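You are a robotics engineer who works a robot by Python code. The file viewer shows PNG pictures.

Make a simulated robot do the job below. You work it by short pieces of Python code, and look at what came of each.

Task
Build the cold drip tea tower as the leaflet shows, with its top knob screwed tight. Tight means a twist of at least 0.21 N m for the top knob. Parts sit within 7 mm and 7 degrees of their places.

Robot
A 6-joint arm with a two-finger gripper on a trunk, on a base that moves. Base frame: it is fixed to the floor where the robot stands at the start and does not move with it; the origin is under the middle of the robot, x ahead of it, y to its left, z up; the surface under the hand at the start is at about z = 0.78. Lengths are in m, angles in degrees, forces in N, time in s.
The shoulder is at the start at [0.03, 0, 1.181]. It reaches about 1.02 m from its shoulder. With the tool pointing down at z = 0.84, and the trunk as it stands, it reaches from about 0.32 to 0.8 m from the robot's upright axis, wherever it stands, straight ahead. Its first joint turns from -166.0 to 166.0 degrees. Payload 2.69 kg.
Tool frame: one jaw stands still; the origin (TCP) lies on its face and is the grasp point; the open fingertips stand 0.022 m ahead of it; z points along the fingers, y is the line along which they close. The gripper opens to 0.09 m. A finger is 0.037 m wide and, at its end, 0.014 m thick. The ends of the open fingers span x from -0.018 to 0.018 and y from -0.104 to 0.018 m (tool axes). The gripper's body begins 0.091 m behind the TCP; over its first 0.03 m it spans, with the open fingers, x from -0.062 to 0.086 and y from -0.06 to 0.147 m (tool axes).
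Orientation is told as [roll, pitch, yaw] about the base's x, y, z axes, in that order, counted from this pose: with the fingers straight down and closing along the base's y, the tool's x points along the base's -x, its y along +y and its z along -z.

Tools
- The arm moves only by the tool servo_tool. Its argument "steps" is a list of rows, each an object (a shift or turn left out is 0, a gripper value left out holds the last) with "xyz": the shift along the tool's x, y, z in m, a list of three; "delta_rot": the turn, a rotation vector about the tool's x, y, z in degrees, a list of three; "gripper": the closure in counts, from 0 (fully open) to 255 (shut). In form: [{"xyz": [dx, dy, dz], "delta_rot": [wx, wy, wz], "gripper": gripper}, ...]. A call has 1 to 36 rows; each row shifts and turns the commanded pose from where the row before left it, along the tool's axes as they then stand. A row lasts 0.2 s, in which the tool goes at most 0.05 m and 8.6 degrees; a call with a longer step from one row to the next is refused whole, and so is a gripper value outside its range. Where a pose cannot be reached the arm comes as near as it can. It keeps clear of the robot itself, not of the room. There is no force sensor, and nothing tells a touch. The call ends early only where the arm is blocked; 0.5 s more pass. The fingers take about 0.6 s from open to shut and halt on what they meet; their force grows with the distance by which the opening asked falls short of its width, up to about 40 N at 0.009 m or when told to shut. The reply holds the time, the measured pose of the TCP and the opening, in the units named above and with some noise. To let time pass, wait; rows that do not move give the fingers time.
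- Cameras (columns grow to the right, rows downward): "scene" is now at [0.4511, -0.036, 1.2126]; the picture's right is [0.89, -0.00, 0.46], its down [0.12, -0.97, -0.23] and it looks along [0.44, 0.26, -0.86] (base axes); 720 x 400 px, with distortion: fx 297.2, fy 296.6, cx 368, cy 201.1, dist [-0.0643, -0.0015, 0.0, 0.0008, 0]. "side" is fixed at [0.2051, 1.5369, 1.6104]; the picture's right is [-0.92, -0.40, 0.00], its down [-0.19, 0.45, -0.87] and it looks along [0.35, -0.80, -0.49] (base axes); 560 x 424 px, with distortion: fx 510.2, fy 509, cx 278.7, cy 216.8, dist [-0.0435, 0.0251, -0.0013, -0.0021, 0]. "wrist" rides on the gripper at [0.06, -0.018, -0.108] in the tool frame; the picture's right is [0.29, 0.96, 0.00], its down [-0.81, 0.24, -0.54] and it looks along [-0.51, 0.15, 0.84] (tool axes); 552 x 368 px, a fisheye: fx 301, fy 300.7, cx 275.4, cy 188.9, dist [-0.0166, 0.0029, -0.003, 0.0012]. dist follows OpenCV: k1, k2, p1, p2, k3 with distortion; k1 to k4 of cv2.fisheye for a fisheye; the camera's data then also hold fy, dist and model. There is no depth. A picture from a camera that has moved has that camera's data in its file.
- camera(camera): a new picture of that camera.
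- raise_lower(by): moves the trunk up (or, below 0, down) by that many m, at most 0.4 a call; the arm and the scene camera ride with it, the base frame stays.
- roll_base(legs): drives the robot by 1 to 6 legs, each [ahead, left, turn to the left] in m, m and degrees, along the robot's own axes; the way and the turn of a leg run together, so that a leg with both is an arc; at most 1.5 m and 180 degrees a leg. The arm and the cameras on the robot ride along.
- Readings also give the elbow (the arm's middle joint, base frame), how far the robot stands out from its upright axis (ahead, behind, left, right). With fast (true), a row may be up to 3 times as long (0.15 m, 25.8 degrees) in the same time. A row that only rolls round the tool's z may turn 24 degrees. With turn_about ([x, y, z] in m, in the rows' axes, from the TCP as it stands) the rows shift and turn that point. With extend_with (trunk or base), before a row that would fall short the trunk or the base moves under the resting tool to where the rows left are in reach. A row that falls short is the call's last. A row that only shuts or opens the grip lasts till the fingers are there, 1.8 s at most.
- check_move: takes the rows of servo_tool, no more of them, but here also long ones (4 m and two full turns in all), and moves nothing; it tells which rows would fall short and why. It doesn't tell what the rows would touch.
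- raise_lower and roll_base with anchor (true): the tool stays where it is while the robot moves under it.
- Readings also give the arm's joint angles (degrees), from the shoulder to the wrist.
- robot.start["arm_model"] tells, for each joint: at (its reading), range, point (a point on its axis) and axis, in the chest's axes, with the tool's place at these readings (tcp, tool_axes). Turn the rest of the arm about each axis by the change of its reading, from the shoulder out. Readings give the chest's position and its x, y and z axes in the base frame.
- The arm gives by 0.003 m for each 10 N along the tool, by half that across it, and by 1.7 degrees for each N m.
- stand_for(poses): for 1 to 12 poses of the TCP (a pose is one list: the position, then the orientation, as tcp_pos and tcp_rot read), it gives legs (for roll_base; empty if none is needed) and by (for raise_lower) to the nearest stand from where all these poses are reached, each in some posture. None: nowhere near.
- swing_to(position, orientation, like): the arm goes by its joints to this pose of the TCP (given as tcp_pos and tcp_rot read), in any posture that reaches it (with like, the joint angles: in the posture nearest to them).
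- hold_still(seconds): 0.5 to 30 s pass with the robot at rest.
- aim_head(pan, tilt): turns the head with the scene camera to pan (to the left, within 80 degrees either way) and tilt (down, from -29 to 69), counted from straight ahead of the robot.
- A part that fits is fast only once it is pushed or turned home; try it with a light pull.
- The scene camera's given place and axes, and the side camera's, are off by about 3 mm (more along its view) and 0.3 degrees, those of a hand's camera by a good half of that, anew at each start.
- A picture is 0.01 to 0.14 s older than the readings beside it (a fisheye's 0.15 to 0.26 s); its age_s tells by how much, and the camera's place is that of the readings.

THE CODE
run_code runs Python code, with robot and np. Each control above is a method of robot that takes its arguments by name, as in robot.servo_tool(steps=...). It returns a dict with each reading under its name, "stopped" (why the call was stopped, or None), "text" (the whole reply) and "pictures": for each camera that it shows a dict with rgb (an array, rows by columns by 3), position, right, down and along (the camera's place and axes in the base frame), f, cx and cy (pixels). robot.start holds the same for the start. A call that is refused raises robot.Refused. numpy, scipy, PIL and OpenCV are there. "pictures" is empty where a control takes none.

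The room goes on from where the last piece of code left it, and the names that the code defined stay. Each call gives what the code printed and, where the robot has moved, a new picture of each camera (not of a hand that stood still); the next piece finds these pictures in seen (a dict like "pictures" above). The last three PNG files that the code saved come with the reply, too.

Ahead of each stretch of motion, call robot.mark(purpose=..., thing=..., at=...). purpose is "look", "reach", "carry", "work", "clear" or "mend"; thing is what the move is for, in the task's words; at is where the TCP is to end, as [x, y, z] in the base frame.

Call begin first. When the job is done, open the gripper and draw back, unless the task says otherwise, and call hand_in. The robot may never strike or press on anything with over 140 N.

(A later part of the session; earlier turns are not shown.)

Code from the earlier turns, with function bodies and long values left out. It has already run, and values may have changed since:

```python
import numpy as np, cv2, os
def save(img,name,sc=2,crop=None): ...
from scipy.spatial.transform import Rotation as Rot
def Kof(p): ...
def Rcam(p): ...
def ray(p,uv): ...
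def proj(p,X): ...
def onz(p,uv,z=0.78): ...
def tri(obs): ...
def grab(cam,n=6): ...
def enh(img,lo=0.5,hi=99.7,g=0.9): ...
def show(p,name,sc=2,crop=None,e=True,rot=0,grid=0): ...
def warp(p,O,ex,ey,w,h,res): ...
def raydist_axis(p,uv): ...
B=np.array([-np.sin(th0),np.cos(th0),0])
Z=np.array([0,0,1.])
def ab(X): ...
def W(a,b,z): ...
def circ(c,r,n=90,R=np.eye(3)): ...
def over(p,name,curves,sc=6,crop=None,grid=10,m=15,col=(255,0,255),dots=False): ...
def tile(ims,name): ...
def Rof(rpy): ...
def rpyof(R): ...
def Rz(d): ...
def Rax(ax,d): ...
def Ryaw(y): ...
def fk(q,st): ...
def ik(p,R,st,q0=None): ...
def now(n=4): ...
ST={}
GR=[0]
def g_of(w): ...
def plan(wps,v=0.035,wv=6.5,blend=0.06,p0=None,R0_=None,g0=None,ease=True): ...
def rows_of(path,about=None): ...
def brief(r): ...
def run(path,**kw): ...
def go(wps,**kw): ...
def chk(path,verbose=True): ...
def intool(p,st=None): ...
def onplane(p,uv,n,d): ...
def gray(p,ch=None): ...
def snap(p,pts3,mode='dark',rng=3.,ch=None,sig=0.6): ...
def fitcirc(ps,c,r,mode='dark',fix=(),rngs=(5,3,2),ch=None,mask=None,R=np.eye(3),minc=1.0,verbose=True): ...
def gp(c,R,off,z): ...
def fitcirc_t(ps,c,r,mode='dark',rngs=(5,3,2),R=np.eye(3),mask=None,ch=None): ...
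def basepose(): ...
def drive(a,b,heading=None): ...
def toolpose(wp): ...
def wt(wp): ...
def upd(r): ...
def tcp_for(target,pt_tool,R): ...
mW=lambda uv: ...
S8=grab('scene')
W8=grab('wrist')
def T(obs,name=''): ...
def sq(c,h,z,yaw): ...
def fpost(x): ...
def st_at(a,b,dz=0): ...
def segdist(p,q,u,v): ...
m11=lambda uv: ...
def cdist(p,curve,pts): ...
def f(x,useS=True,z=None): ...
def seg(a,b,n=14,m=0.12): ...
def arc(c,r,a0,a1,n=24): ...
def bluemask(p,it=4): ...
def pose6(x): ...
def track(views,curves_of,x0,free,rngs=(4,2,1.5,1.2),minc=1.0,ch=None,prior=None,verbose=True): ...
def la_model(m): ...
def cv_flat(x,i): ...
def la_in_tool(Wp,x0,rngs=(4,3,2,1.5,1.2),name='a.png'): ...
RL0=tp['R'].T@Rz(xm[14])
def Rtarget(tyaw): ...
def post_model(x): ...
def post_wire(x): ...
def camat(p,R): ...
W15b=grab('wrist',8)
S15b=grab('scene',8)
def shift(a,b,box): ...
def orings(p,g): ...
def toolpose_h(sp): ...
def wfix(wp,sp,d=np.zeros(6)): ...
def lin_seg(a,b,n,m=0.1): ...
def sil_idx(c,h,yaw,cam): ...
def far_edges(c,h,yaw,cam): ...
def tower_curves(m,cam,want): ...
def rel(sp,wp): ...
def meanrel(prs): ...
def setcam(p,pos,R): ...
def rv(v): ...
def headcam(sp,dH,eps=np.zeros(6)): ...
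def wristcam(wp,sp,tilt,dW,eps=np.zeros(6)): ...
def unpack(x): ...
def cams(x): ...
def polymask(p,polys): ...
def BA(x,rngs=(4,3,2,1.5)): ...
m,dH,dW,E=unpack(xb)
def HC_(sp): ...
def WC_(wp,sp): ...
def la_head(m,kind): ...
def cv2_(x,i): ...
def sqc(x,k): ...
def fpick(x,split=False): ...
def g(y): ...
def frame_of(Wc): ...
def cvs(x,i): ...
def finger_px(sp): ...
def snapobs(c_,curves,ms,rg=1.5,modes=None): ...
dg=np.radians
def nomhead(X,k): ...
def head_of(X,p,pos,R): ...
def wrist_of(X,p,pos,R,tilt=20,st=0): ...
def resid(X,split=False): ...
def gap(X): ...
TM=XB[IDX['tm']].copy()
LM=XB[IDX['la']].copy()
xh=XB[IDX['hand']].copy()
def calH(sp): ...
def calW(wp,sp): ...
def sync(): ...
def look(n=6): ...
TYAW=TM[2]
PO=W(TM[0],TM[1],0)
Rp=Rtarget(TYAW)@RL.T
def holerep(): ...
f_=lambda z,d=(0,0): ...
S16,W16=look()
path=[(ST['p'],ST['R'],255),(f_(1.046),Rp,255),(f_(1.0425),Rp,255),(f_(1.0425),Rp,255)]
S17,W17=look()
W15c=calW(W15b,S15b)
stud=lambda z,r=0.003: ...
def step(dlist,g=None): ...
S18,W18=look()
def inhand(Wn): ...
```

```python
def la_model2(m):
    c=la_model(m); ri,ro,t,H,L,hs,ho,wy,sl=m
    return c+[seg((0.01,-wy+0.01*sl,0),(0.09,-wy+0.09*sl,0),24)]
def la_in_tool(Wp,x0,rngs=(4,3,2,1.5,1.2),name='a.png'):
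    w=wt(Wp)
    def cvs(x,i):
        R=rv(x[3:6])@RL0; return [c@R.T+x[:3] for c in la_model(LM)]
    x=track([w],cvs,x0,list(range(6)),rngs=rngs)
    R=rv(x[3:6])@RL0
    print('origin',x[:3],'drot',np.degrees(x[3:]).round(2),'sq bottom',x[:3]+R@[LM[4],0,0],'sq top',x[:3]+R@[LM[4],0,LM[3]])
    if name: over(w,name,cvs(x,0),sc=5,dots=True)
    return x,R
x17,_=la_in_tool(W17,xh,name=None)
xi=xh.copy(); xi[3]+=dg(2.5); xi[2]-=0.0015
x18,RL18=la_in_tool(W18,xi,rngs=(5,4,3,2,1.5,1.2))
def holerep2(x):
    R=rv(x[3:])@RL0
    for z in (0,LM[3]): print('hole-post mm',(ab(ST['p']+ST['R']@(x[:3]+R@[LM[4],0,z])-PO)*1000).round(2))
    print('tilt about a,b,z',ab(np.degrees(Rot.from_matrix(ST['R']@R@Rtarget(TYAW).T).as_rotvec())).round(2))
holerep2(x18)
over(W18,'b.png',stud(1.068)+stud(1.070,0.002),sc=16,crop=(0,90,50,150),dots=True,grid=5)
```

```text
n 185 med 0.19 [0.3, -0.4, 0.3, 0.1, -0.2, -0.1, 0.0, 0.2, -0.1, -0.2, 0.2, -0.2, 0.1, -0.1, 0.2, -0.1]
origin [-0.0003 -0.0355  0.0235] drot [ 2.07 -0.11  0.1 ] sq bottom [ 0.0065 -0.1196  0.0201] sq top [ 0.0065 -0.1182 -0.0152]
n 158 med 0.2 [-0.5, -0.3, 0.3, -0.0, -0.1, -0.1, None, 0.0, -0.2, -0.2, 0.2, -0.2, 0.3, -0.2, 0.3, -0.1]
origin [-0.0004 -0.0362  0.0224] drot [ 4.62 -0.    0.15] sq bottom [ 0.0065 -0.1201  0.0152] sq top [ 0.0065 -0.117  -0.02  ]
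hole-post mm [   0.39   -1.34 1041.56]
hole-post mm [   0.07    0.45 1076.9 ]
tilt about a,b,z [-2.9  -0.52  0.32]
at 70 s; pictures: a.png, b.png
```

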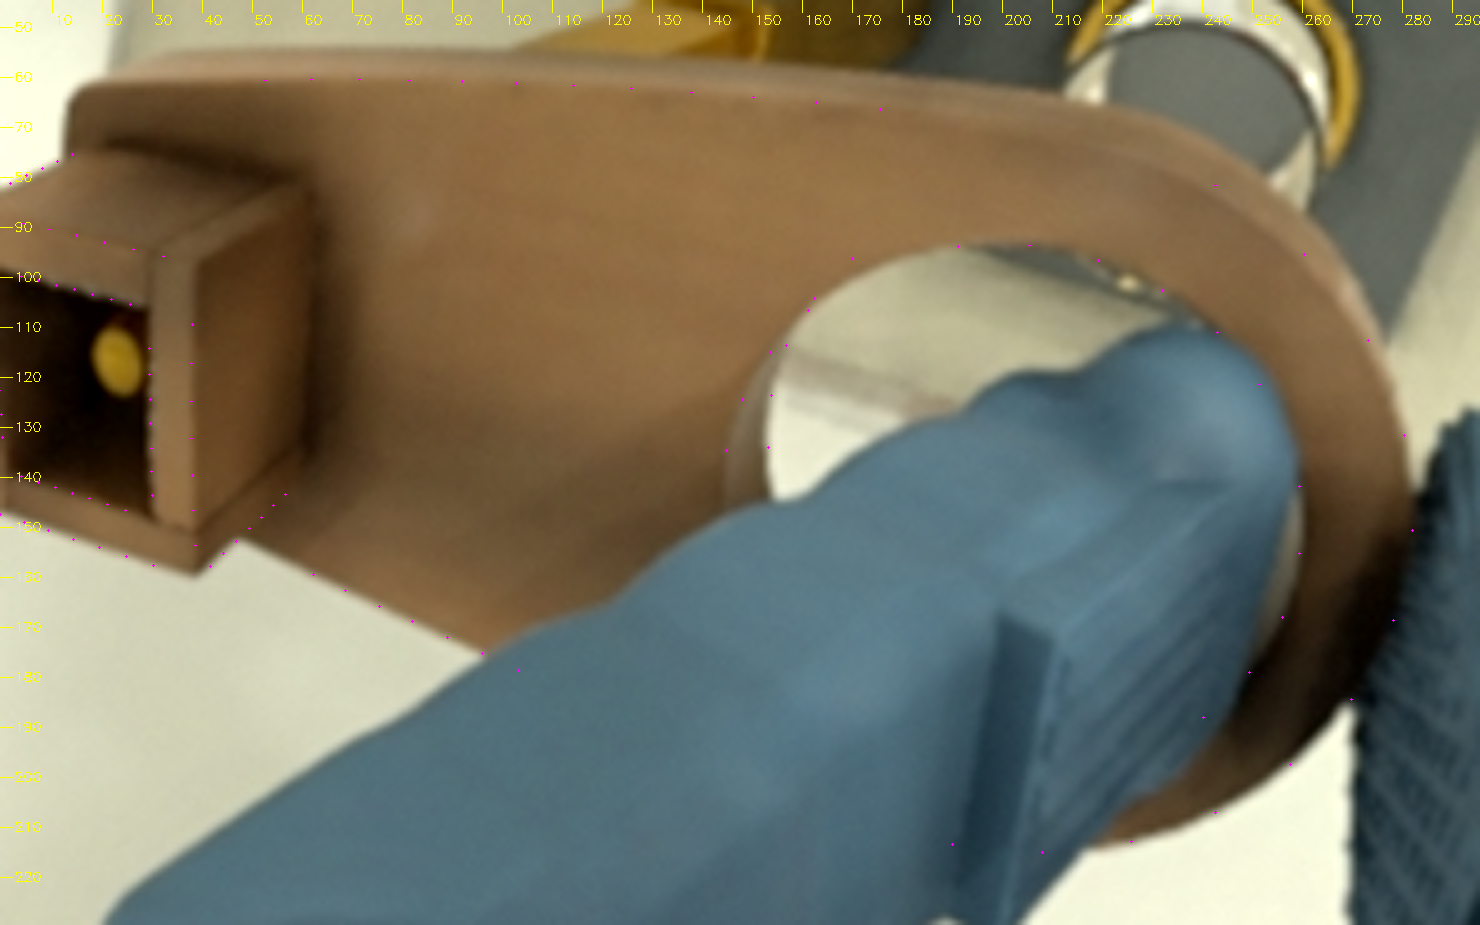

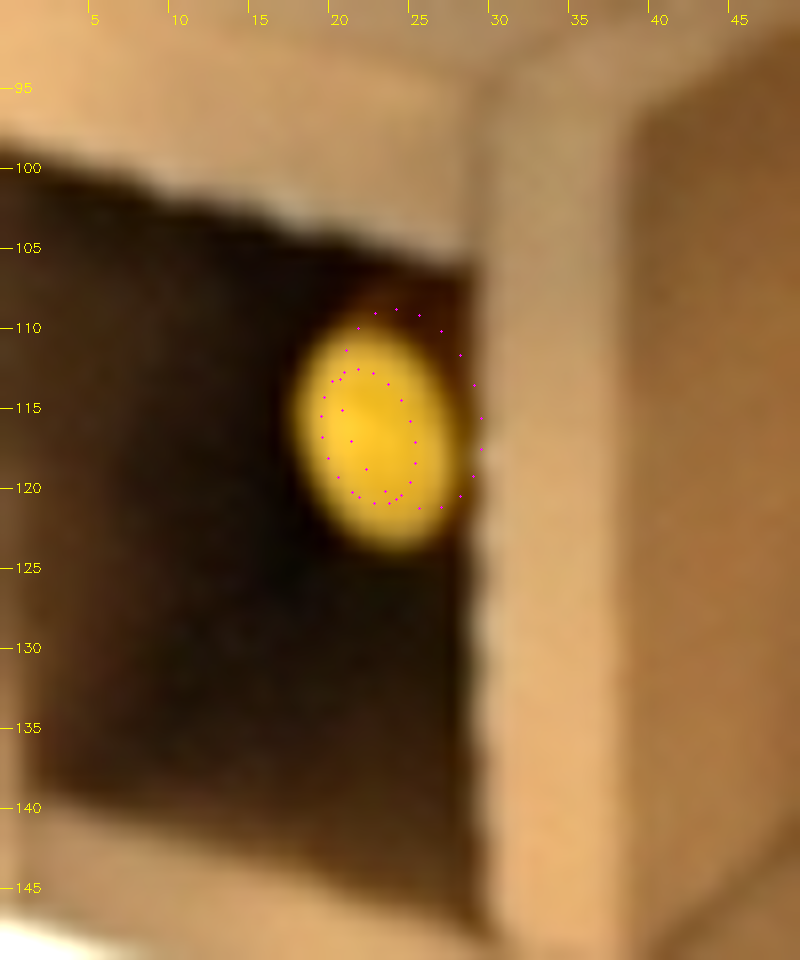

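```python
robot.mark(purpose="mend",thing="lower arm",at=ST['p'].tolist())
def about(dlist,pt):
    """dlist rows: (da,db,dz mm, ra,rb,rz deg), totals from now, turning about world point pt"""
    p0=ST['p'].copy(); R=ST['R'].copy(); path=[(p0,R,GR[0])]
    for d in dlist:
        Q=rv(dg(W(*d[3:6]))); path.append((pt+Q@(p0-pt)+W(*d[:3])/1000,Q@R,GR[0]))
    return run(path)
hb=ST['p']+ST['R']@(x18[:3]+RL18@[LM[4],0,0])
r=about([(-0.2,0.7,0,0.5,0.1,-0.1),(-0.35,1.3,0,1.0,0.25,-0.2),(-0.35,1.3,0,1.0,0.25,-0.2),(-0.35,1.3,0,1.0,0.25,-0.2)],hb)
S19,W19=look()
x19,RL19=la_in_tool(W19,x18,rngs=(5,4,3,2,1.5,1.2),name=None); holerep2(x19)
over(W19,'b.png',stud(1.0695,0.0035),sc=10,crop=(0,70,70,165),dots=True,grid=5)
```

```text
t 71.2 abz [ 0.9154 -0.5464  1.0619] rpy [3.2, -0.1, 16.8] w 0.0114 q [-7.3, 47.3, 0.0, 68.0, 3.4, 64.9, -12.5] stopped None
  err mm [-0.4  0.1 -1.1] deg [0.29 0.16 0.07]
n 160 med 0.18 [0.2, -0.3, 0.1, -0.0, -0.2, -0.1, None, 0.0, -0.0, -0.2, 0.1, -0.2, 0.1, -0.2, 0.2, -0.1]
origin [-0.0003 -0.0362  0.0222] drot [ 4.92 -0.04  0.08] sq bottom [ 0.0065 -0.1201  0.0146] sq top [ 0.0065 -0.1169 -0.0206]
hole-post mm [  -0.27    0.15 1040.45]
hole-post mm [  -0.42    1.31 1075.82]
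tilt about a,b,z [-1.88 -0.24  0.26]
at 71 s; pictures: scene, wrist, side, b.png
```

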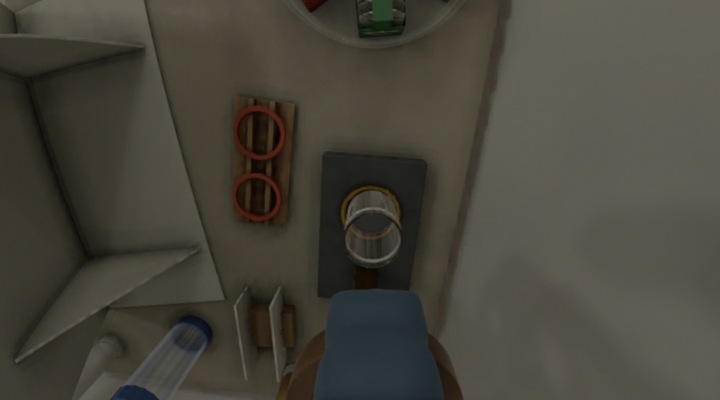

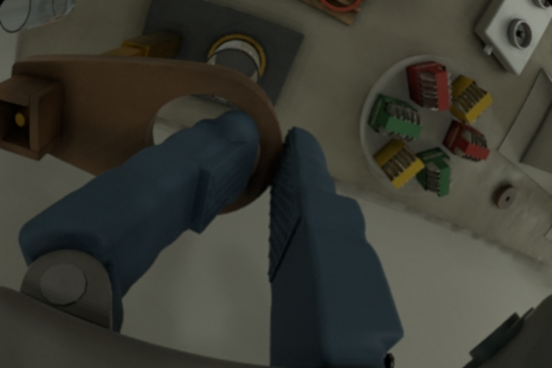

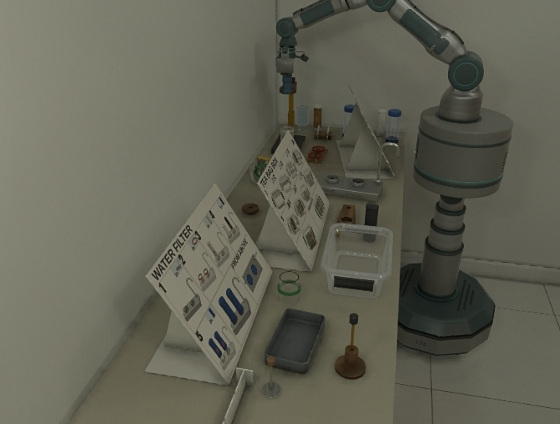

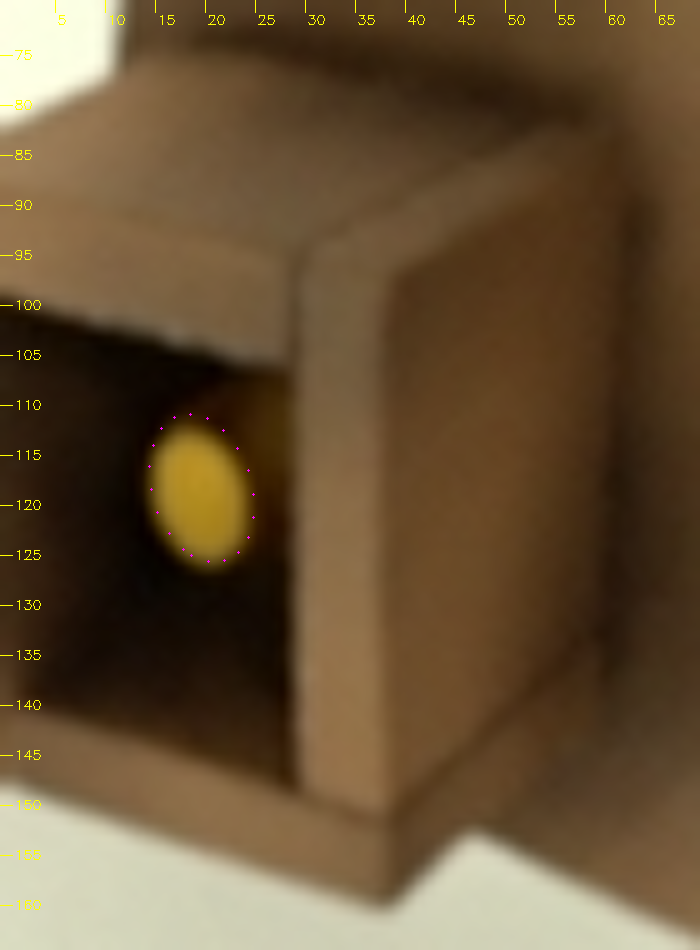

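```python
hb=ST['p']+ST['R']@(x19[:3]+RL19@[LM[4],0,0])
r=about([(0.3,0,0,0.9,0.1,-0.1),(0.5,-0.1,-1,1.8,0.2,-0.2),(0.5,-0.1,-4,1.8,0.2,-0.2),(0.5,-0.1,-4,1.8,0.2,-0.2),(0.5,-0.1,-4,1.8,0.2,-0.2)],hb)
S20,W20=look()
x20,RL20=la_in_tool(W20,x19,rngs=(5,4,3,2,1.5,1.2),name=None); holerep2(x20)
over(W20,'b.png',stud(1.0695,0.0035),sc=10,crop=(0,70,70,165),dots=True,grid=5)
```

```text
t 72.3 abz [ 0.9166 -0.5465  1.0621] rpy [5.2, 0.0, 16.4] w 0.0114 q [-6.7, 47.8, 0.0, 67.1, 5.4, 65.9, -13.4] stopped None
  err mm [0.2 0.6 0.5] deg [ 0.05  0.16 -0.3 ]
n 162 med 0.19 [-0.0, -0.3, 0.2, -0.0, -0.2, -0.1, None, 0.1, -0.1, -0.1, 0.1, -0.2, 0.3, -0.2, 0.2, -0.1]
origin [-0.0004 -0.0362  0.0222] drot [ 5.12 -0.05  0.23] sq bottom [ 0.0066 -0.12    0.0144] sq top [ 0.0067 -0.1167 -0.0209]
hole-post mm [  -0.44    0.69 1037.01]
hole-post mm [  -0.39    0.82 1072.39]
tilt about a,b,z [-0.2   0.08 -0.4 ]
at 72 s; pictures: scene, wrist, side, b.png
```

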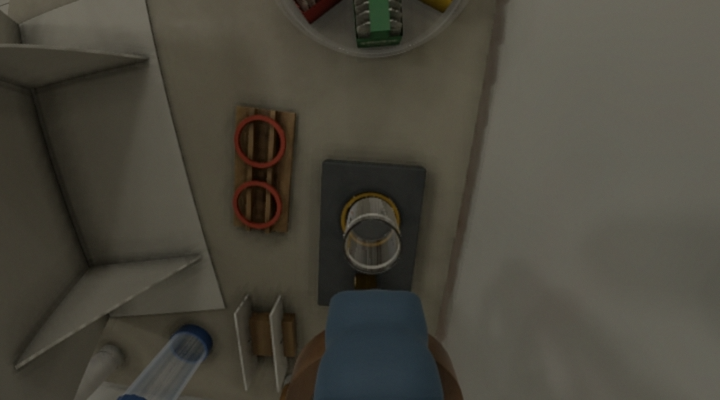

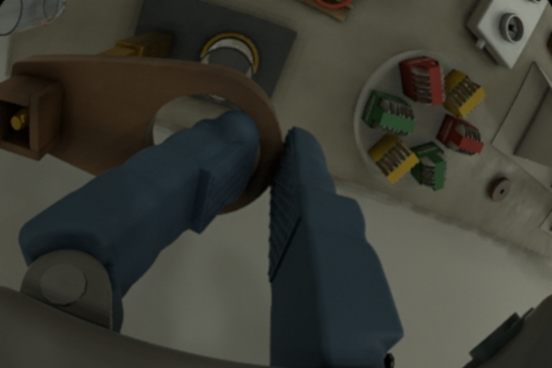

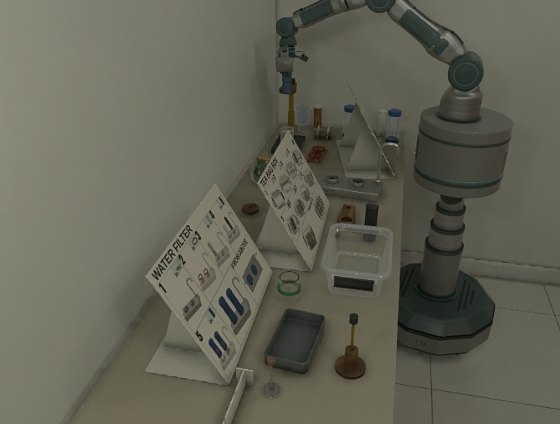

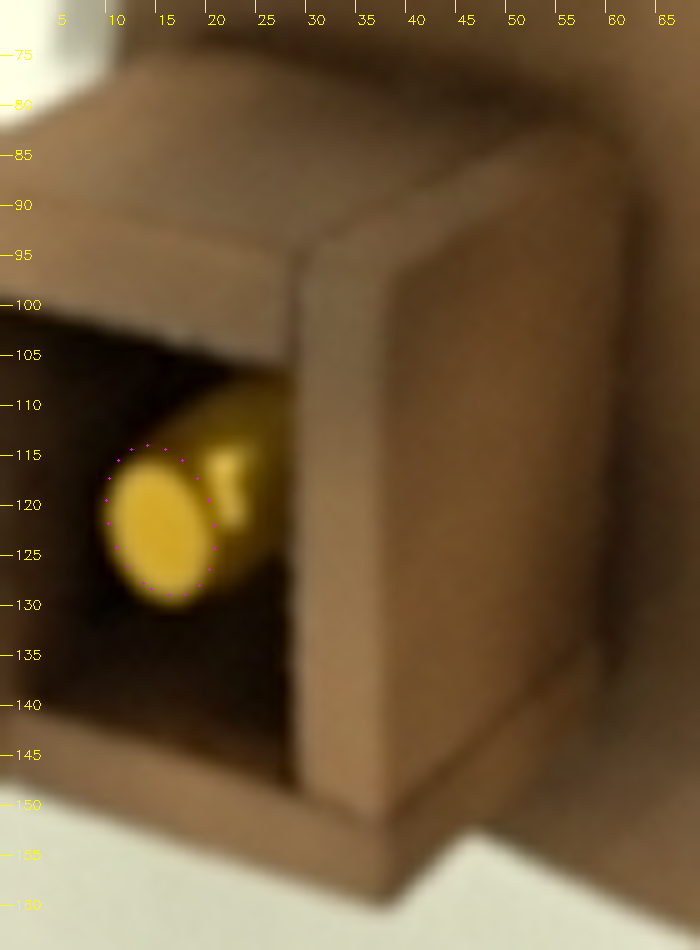

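```python
robot.mark(purpose="carry",thing="lower arm",at=(ST['p']-Z*0.108).tolist())
xc=x20.copy()
def state(x):
    R=rv(x[3:])@RL0; hm=ST['p']+ST['R']@(x[:3]+R@[LM[4],0,0.012]); hb=ST['p']+ST['R']@(x[:3]+R@[LM[4],0,0])
    return hm,hb,ab(np.degrees(Rot.from_matrix(ST['R']@R@Rtarget(TYAW).T).as_rotvec()))
def slide(dz,n,goal=(-0.5,0.2),gain=0.7):
    global xc
    hm,hb,tl=state(xc); e=(np.array(goal)-ab(hm-PO)[:2]*1000)*gain; rot=-tl*gain*np.array([1,1,0.5])
    rows=[]
    for i in range(1,n+1):
        u=min(1,i/2); rows.append((e[0]*u,e[1]*u,dz*i/n,*(rot*u)))
    rows+=[rows[-1]]
    about(rows,hm); S_,W_=look(4); xo=xc.copy()
    xc,_=la_in_tool(W_,xc,rngs=(4,3,2,1.5,1.2),name=None); holerep2(xc)
    return np.degrees(xc[3]-xo[3])
for dz,n in [(-14,4),(-28,6)]:
    d=slide(dz,n)
    if abs(d)>0.6: break
```

```text
t 73.5 abz [ 0.9167 -0.5465  1.048 ] rpy [4.9, -0.3, 16.5] w 0.0114 q [-6.6, 48.6, 0.0, 68.0, 5.5, 64.1, -13.9] stopped None
  err mm [ 0.5  0.5 -0.5] deg [-0.09 -0.22  0.08]
n 158 med 0.19 [-0.0, -0.3, 0.4, -0.0, -0.2, 0.0, None, 0.3, 0.0, -0.3, 0.0, -0.2, 0.2, -0.0, 0.2, -0.1]
origin [-0.0003 -0.0362  0.0222] drot [ 5.08 -0.1   0.23] sq bottom [ 0.0066 -0.12    0.0144] sq top [ 0.0067 -0.1168 -0.0208]
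hole-post mm [   0.23    0.74 1022.8 ]
hole-post mm [   0.09    0.84 1058.18]
tilt about a,b,z [-0.15 -0.22 -0.18]
t 75.1 abz [ 0.9165 -0.5469  1.0207] rpy [5.3, -0.3, 16.7] w 0.0114 q [-6.5, 50.3, 0.0, 69.1, 6.0, 61.3, -14.6] stopped None
  err mm [ 0.4 -0.   0.5] deg [ 0.22 -0.1  -0.01]
n 126 med 0.22 [-0.1, -0.2, 0.2, -0.0, -0.1, 0.4, None, -0.2, 0.5, -0.6, -0.3, 0.1, 0.2, -0.1, 0.3, 0.0]
origin [-0.0005 -0.0363  0.0222] drot [ 5.34 -0.32  0.27] sq bottom [ 0.0065 -0.1201  0.014 ] sq top [ 0.0067 -0.1167 -0.0212]
hole-post mm [  0.23   0.36 995.23]
hole-post mm [  -0.04    0.41 1030.61]
tilt about a,b,z [-0.08 -0.45 -0.17]
at 75 s; pictures: scene, wrist, side
```

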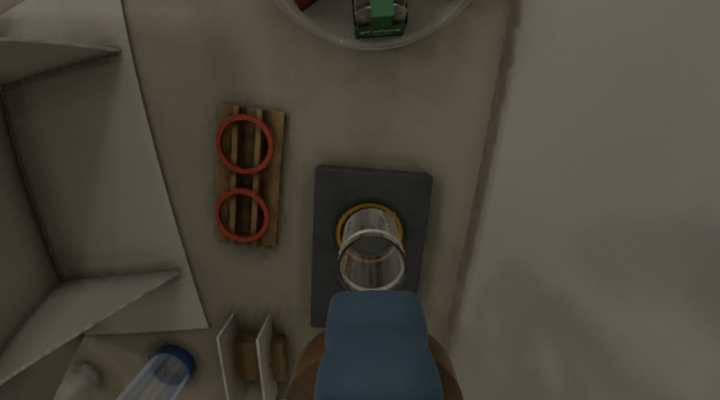

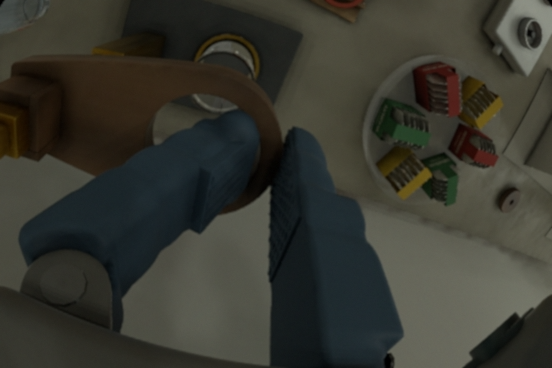

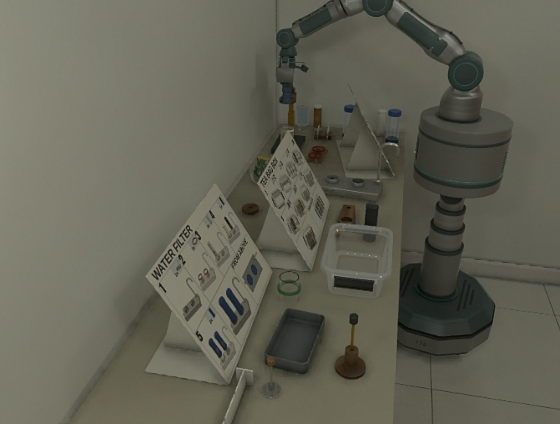

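```python
d=slide(-36,6,goal=(-0.1,0.3))
if abs(d)<0.6:
    hm,hb,tl=state(xc); d=slide(-(hb[2]-0.9285)*1000,7,goal=(-0.1,0.3))
S21,W21=look()
show(W21,'a.png',4,(0,0,380,280),grid=20)
```

```text
t 76.7 abz [ 0.9159 -0.5465  0.9846] rpy [5.4, 0.2, 16.7] w 0.0114 q [-6.5, 52.9, 0.0, 69.8, 6.2, 58.4, -15.0] stopped None
  err mm [-0.4  0.5 -0.2] deg [-0.04  0.12  0.06]
n 115 med 0.21 [-0.1, -0.2, 0.1, 0.0, -0.1, 0.7, None, -0.1, 0.3, -0.6, 0.7, -0.1, 0.1, -0.2, 0.3, -0.1]
origin [-0.0005 -0.0364  0.0221] drot [ 5.51 -0.22  0.26] sq bottom [ 0.0065 -0.1201  0.0137] sq top [ 0.0067 -0.1166 -0.0215]
hole-post mm [ -0.25   0.71 959.41]
hole-post mm [ -0.21   0.85 994.79]
tilt about a,b,z [-0.22  0.07 -0.04]
t 78.3 abz [ 0.9158 -0.547   0.9538] rpy [5.4, 0.1, 16.7] w 0.0114 q [-6.5, 55.3, 0.0, 70.2, 6.3, 55.5, -15.4] stopped None
  err mm [-0.2 -0.1 -0.2] deg [-0.2  -0.08  0.02]
n 103 med 0.24 [-0.2, -0.2, -0.1, 0.0, -0.4, 0.5, None, 1.0, 0.2, -0.3, 0.2, -0.2, 0.2, -0.4, 0.4, -0.1]
origin [-0.0004 -0.0363  0.0221] drot [ 5.76 -0.21  0.22] sq bottom [ 0.0066 -0.12    0.0133] sq top [ 0.0067 -0.1163 -0.0219]
hole-post mm [ -0.32   0.32 929.18]
hole-post mm [ -0.35   0.65 964.56]
tilt about a,b,z [-0.53 -0.04  0.03]
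at 78 s; pictures: scene, wrist, side, a.png
```

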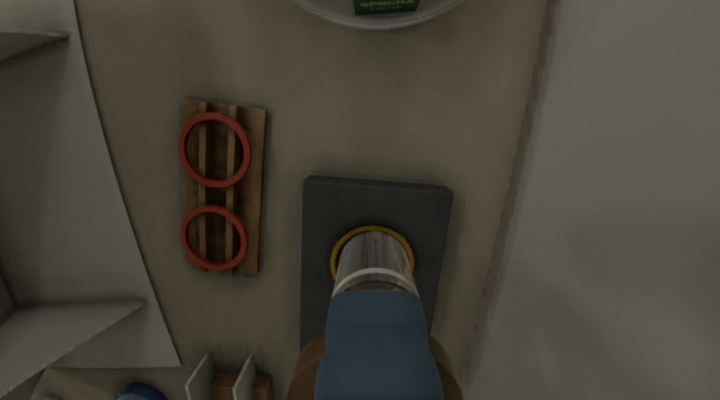

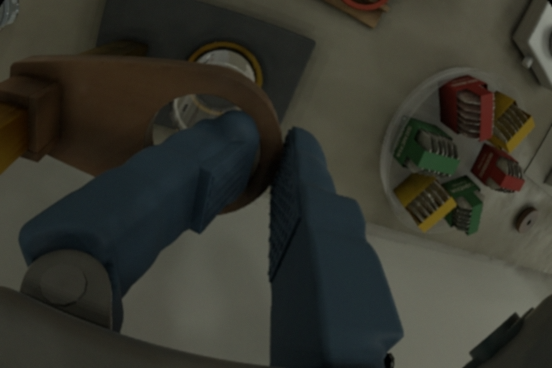

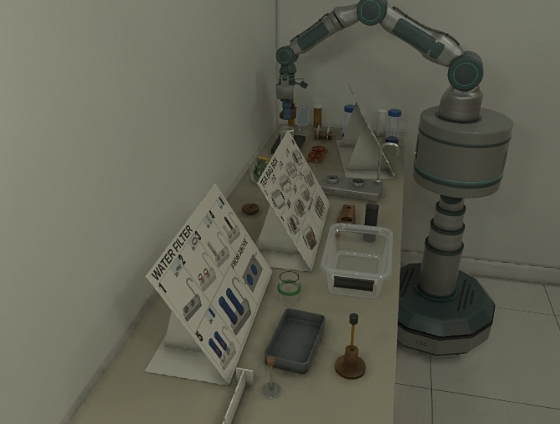

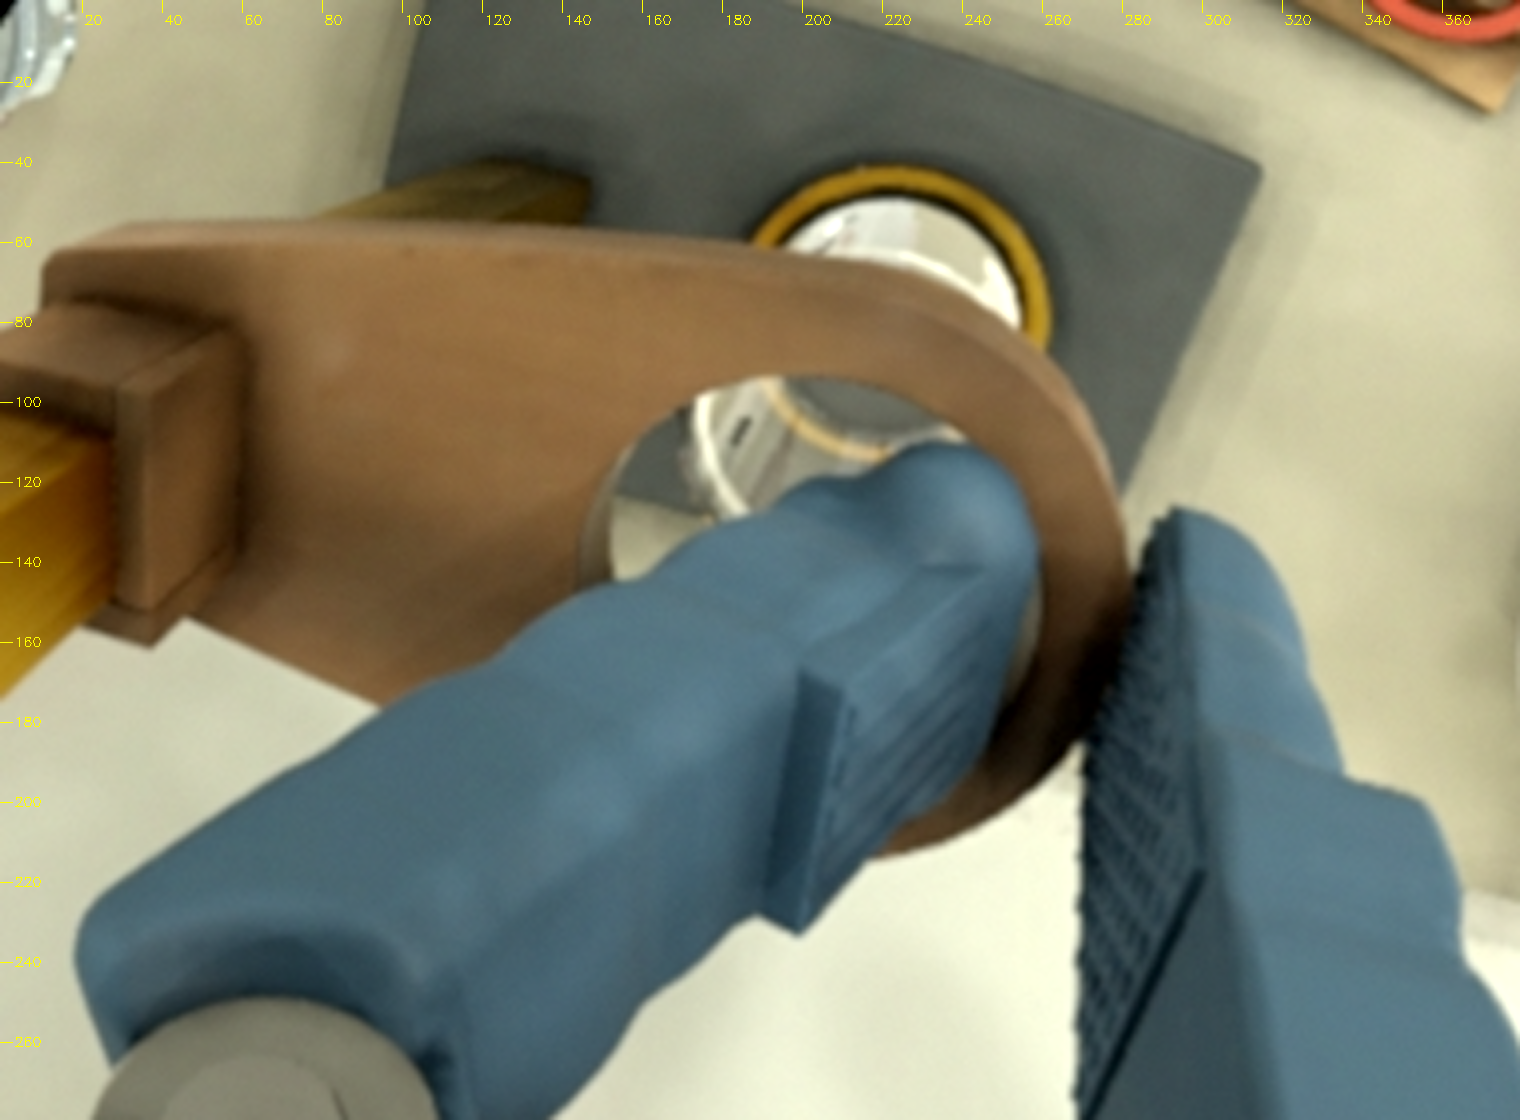

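```python
p0=ST['p'].copy(); R=ST['R'].copy(); Rg=Ryaw(40)
robot.mark(purpose="clear",thing="lower arm",at=W(0.80,-0.52,1.12).tolist())
path=[(p0,R,255),(p0,R,g_of(0.014)),(p0+R[:,1]*0.002,R,g_of(0.022)),(p0+R[:,1]*0.003+Z*0.002,R,g_of(0.025))]
path+=plan([(p0+R[:,1]*0.003+Z*0.045,R,g_of(0.025)),(W(0.89,-0.53,1.10),Ryaw(22),g_of(0.05)),(W(0.76,-0.48,1.115),Rg,g_of(0.07))],p0=path[-1][0],R0_=R,g0=g_of(0.025),blend=0.04,v=0.03)[1:]
r=run(path)
S22,W22=look()
def la_world(x):
    R=rv(x[3:])@Rtarget(TYAW); return R,x[:3]
def la_wire(R,o): return [c@R.T+o for c in la_model(LM)]+[circ((0,0,LM[2]),LM[0])@R.T+o]
LAo=PO+Z*0.929-Rtarget(TYAW)@np.array([LM[4],0,0])
tile([over(W22,None,la_wire(Rtarget(TYAW),LAo),sc=6,dots=True),over(S22,None,la_wire(Rtarget(TYAW),LAo),sc=6,dots=True)],'a.png')
```

```text
t 81.7 abz [ 0.7582 -0.4825  1.1172] rpy [-0.1, -0.4, 50.4] w 0.0696 q [-14.2, 22.5, 0.0, 102.8, 0.2, 54.1, -37.9] stopped None
  err mm [-1.8 -2.5  2.2] deg [ 0.22 -0.21 -0.05]
at 82 s; pictures: scene, wrist, side, a.png
```

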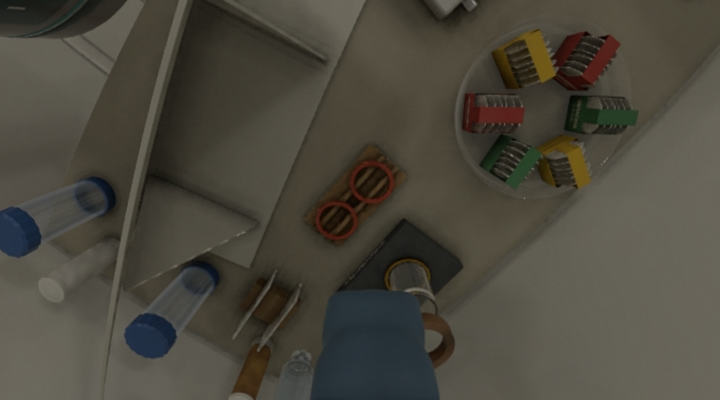

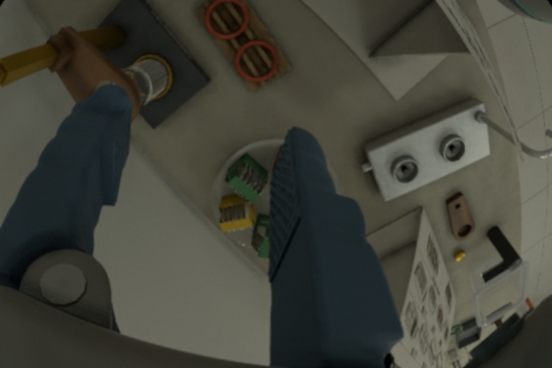

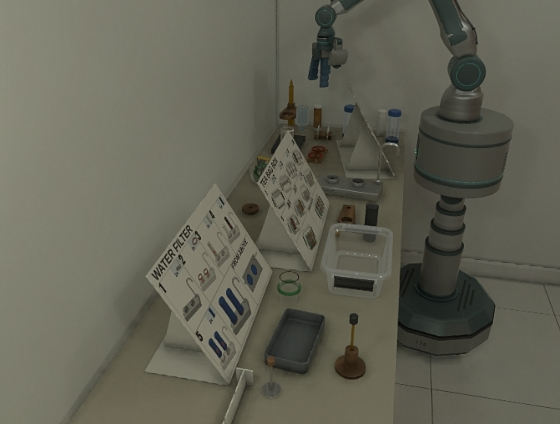

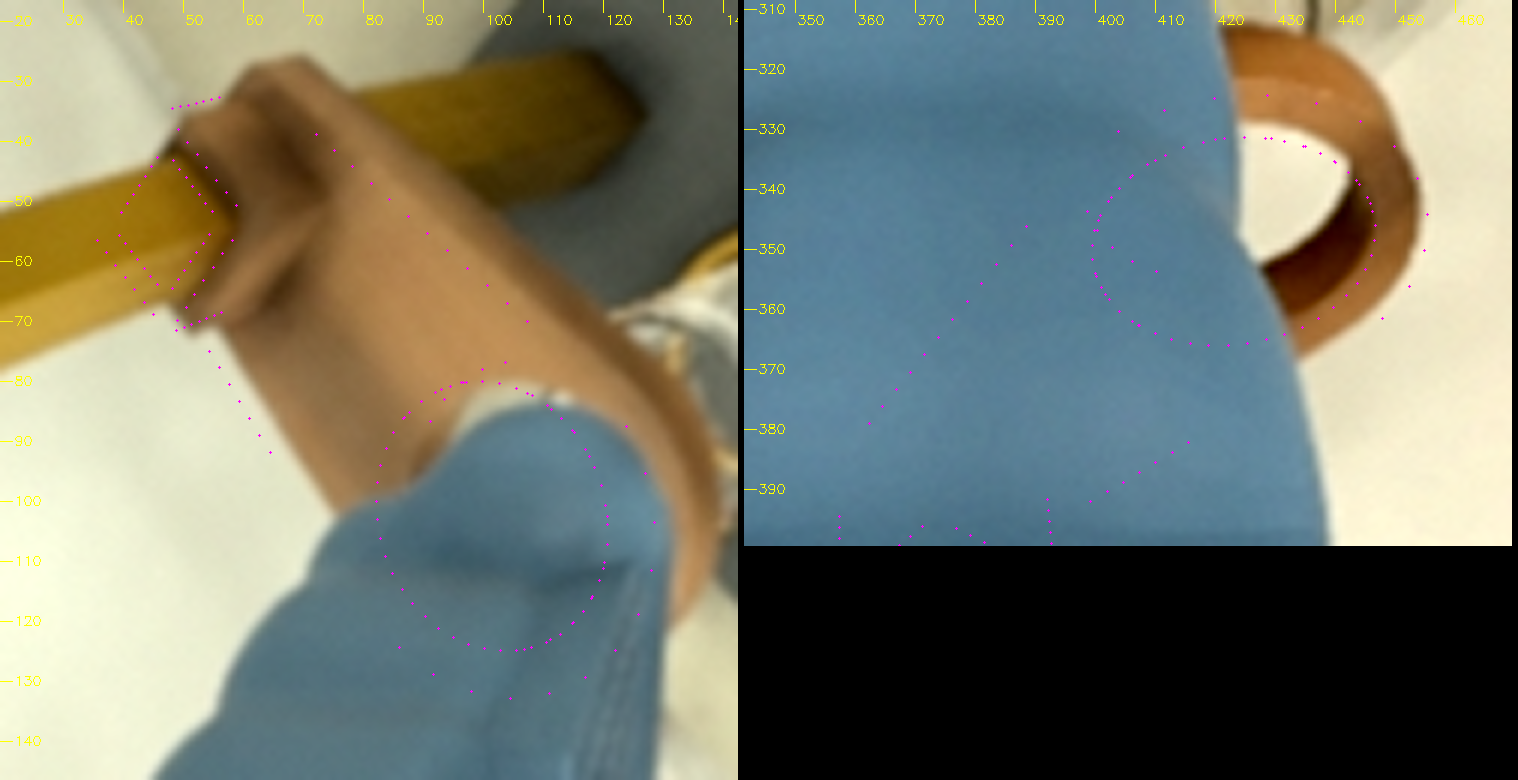

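```python
GRN=W(0.6925,0.4445,0.8547)
robot.mark(purpose="reach",thing="tea chamber",at=gp(GRN,Rg,0.0255,0.853).tolist())
r=drive(0.205,0.05)
ph=gp(GRN,Rg,0.031,0.93)
path=plan([(np.r_[ph[:2],1.09]-B*0.02,Rg),(ph,Rg)],blend=0.09,v=0.035); path+=[path[-1]]
print([ab(p).round(2) for p,R,g in path[::3]])
r=run(path)
S23,W23=look()
cg,rg_=fitcirc([W23,S23],GRN,0.024,rngs=(8,5,3,2))
tile([over(W23,None,[circ(cg,rg_)],sc=6,dots=True,m=35),over(S23,None,[circ(cg,rg_)],sc=6,dots=True,m=45)],'a.png')
```

```text
t 84.9 abz [0.757  0.0623 1.1167] rpy [0.0, -0.4, 50.1] w 0.0702 q [-14.1, 22.6, 0.0, 102.6, 0.3, 54.3, -37.9] stopped None
base ab [0.2012 0.0507 0.    ] -1.7 [0.619, 0.27, 0.27, 0.27]
[array([0.76, 0.06, 1.12]), array([0.74, 0.13, 1.11]), array([0.72, 0.23, 1.1 ]), array([0.7 , 0.33, 1.1 ]), array([0.68, 0.42, 1.08]), array([0.67, 0.46, 1.  ]), array([0.67, 0.47, 0.93])]
t 89.1 abz [0.6709 0.4694 0.9298] rpy [-0.3, 0.0, 50.6] w 0.0702 q [-56.4, 48.1, 0.0, 90.0, -0.4, 41.7, 4.4] stopped None
  err mm [-1.7  1.1 -0.2] deg [-0.25  0.01  0.11]
fit [0.6001 0.5676 0.854  0.0237] ab [0.6935 0.4488 0.854 ] n 135 med res 0.1
at 89 s; pictures: scene, wrist, side, a.png
```

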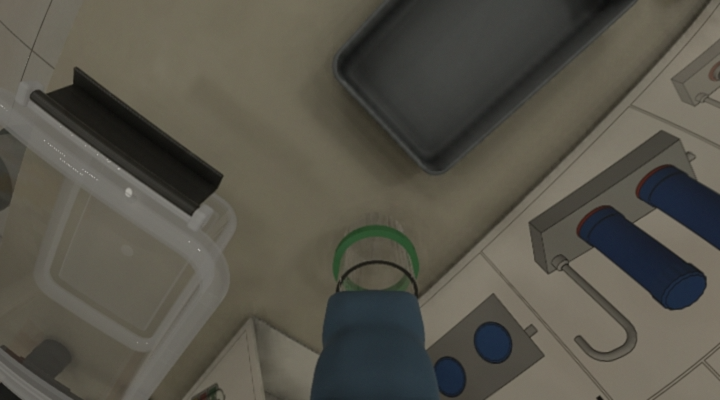

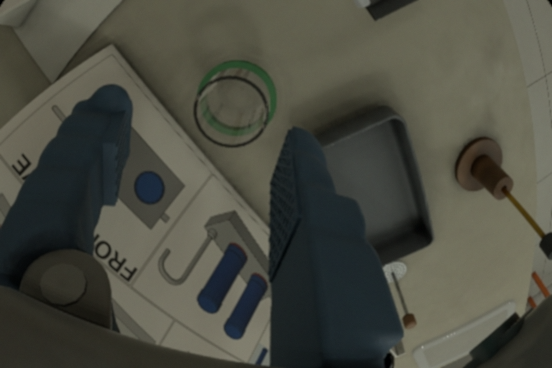

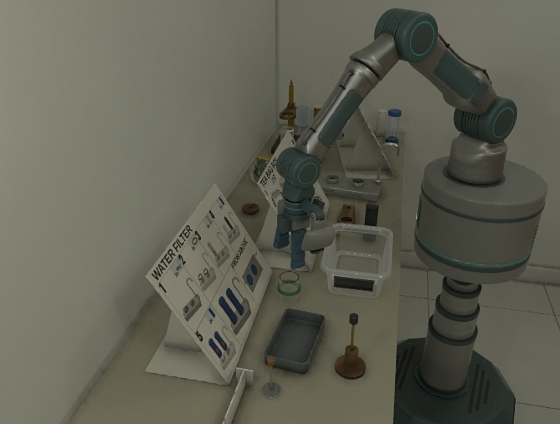

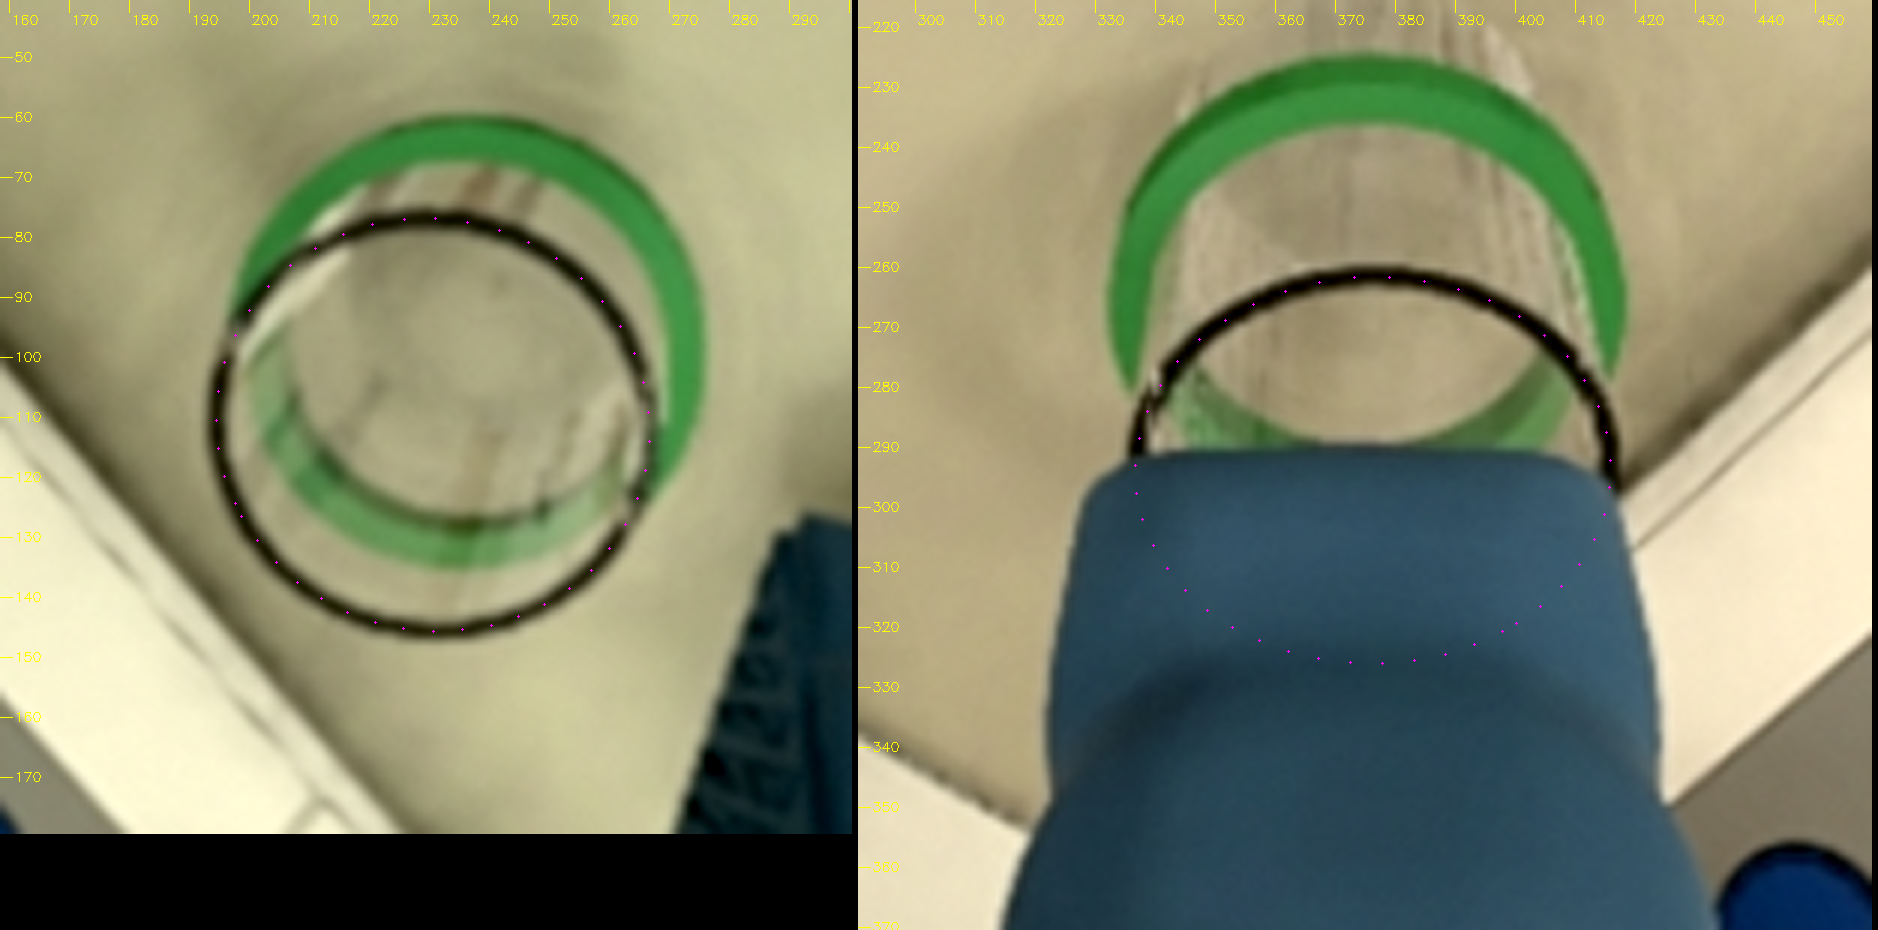

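```python
gch=(-1,1.3,-0.3)
GRN=cg.copy()
mtop=[lambda uv:uv[:,1]<92,lambda uv:uv[:,1]<272]
cin,rin=fitcirc([W23,S23],np.r_[cg[:2],0.829],0.0246,mode='edge',ch=gch,fix='xy',rngs=(3,2,1.5),mask=[lambda uv:(uv[:,1]<80)|((uv[:,0]>262)&(uv[:,1]<105)),mtop[1]])
cbo,rbo=fitcirc([W23,S23],np.r_[cg[:2],0.824],0.029,mode='edge',ch=gch,fix='xy',rngs=(3,2,1.5),mask=[lambda uv:uv[:,1]<80,lambda uv:uv[:,1]<250])
tile([over(W23,None,[circ(cin,rin),circ(cbo,rbo),circ(np.r_[cg[:2],0.779],0.0246)],sc=6,dots=True),over(S23,None,[circ(cin,rin),circ(cbo,rbo),circ(np.r_[cg[:2],0.779],0.0246)],sc=6,dots=True)],'a.png')
zt=float(np.clip(cin[2],0.824,0.834))+0.026
pg=gp(GRN,Rg,0.0253,zt); print(zt)
robot.mark(purpose="reach",thing="tea chamber",at=pg.tolist())
path=plan([(gp(GRN,Rg,0.0295,0.885),Rg,g_of(0.064)),(gp(GRN,Rg,0.0285,zt+0.004),Rg),(pg,Rg)],v=0.016,blend=0.006)
path+=[(pg,Rg,g_of(0.052)),(pg,Rg,g_of(0.043)),(pg,Rg,g_of(0.043)),(pg,Rg,g_of(0.043))]
r=run(path)
S24,W24=look()
tile([show(W24,None,5,(110,50,330,240),grid=20),show(S24,None,5,(290,240,460,400),grid=20)],'b.png')
```

```text
fit [0.6001 0.5676 0.8253 0.0252] ab [0.6935 0.4488 0.8253] n 83 med res 0.09
fit [0.6001 0.5676 0.8164 0.0293] ab [0.6935 0.4488 0.8164] n 64 med res 0.09
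0.851349192357961
t 92.1 abz [0.6787 0.4684 0.8512] rpy [0.0, -0.3, 50.6] w 0.049 q [-55.7, 56.5, 0.0, 87.6, -0.1, 35.4, 3.6] stopped None
  err mm [ 1.4  0.2 -0.1] deg [0.14 0.   0.08]
at 92 s; pictures: scene, wrist, side, a.png, b.png
```

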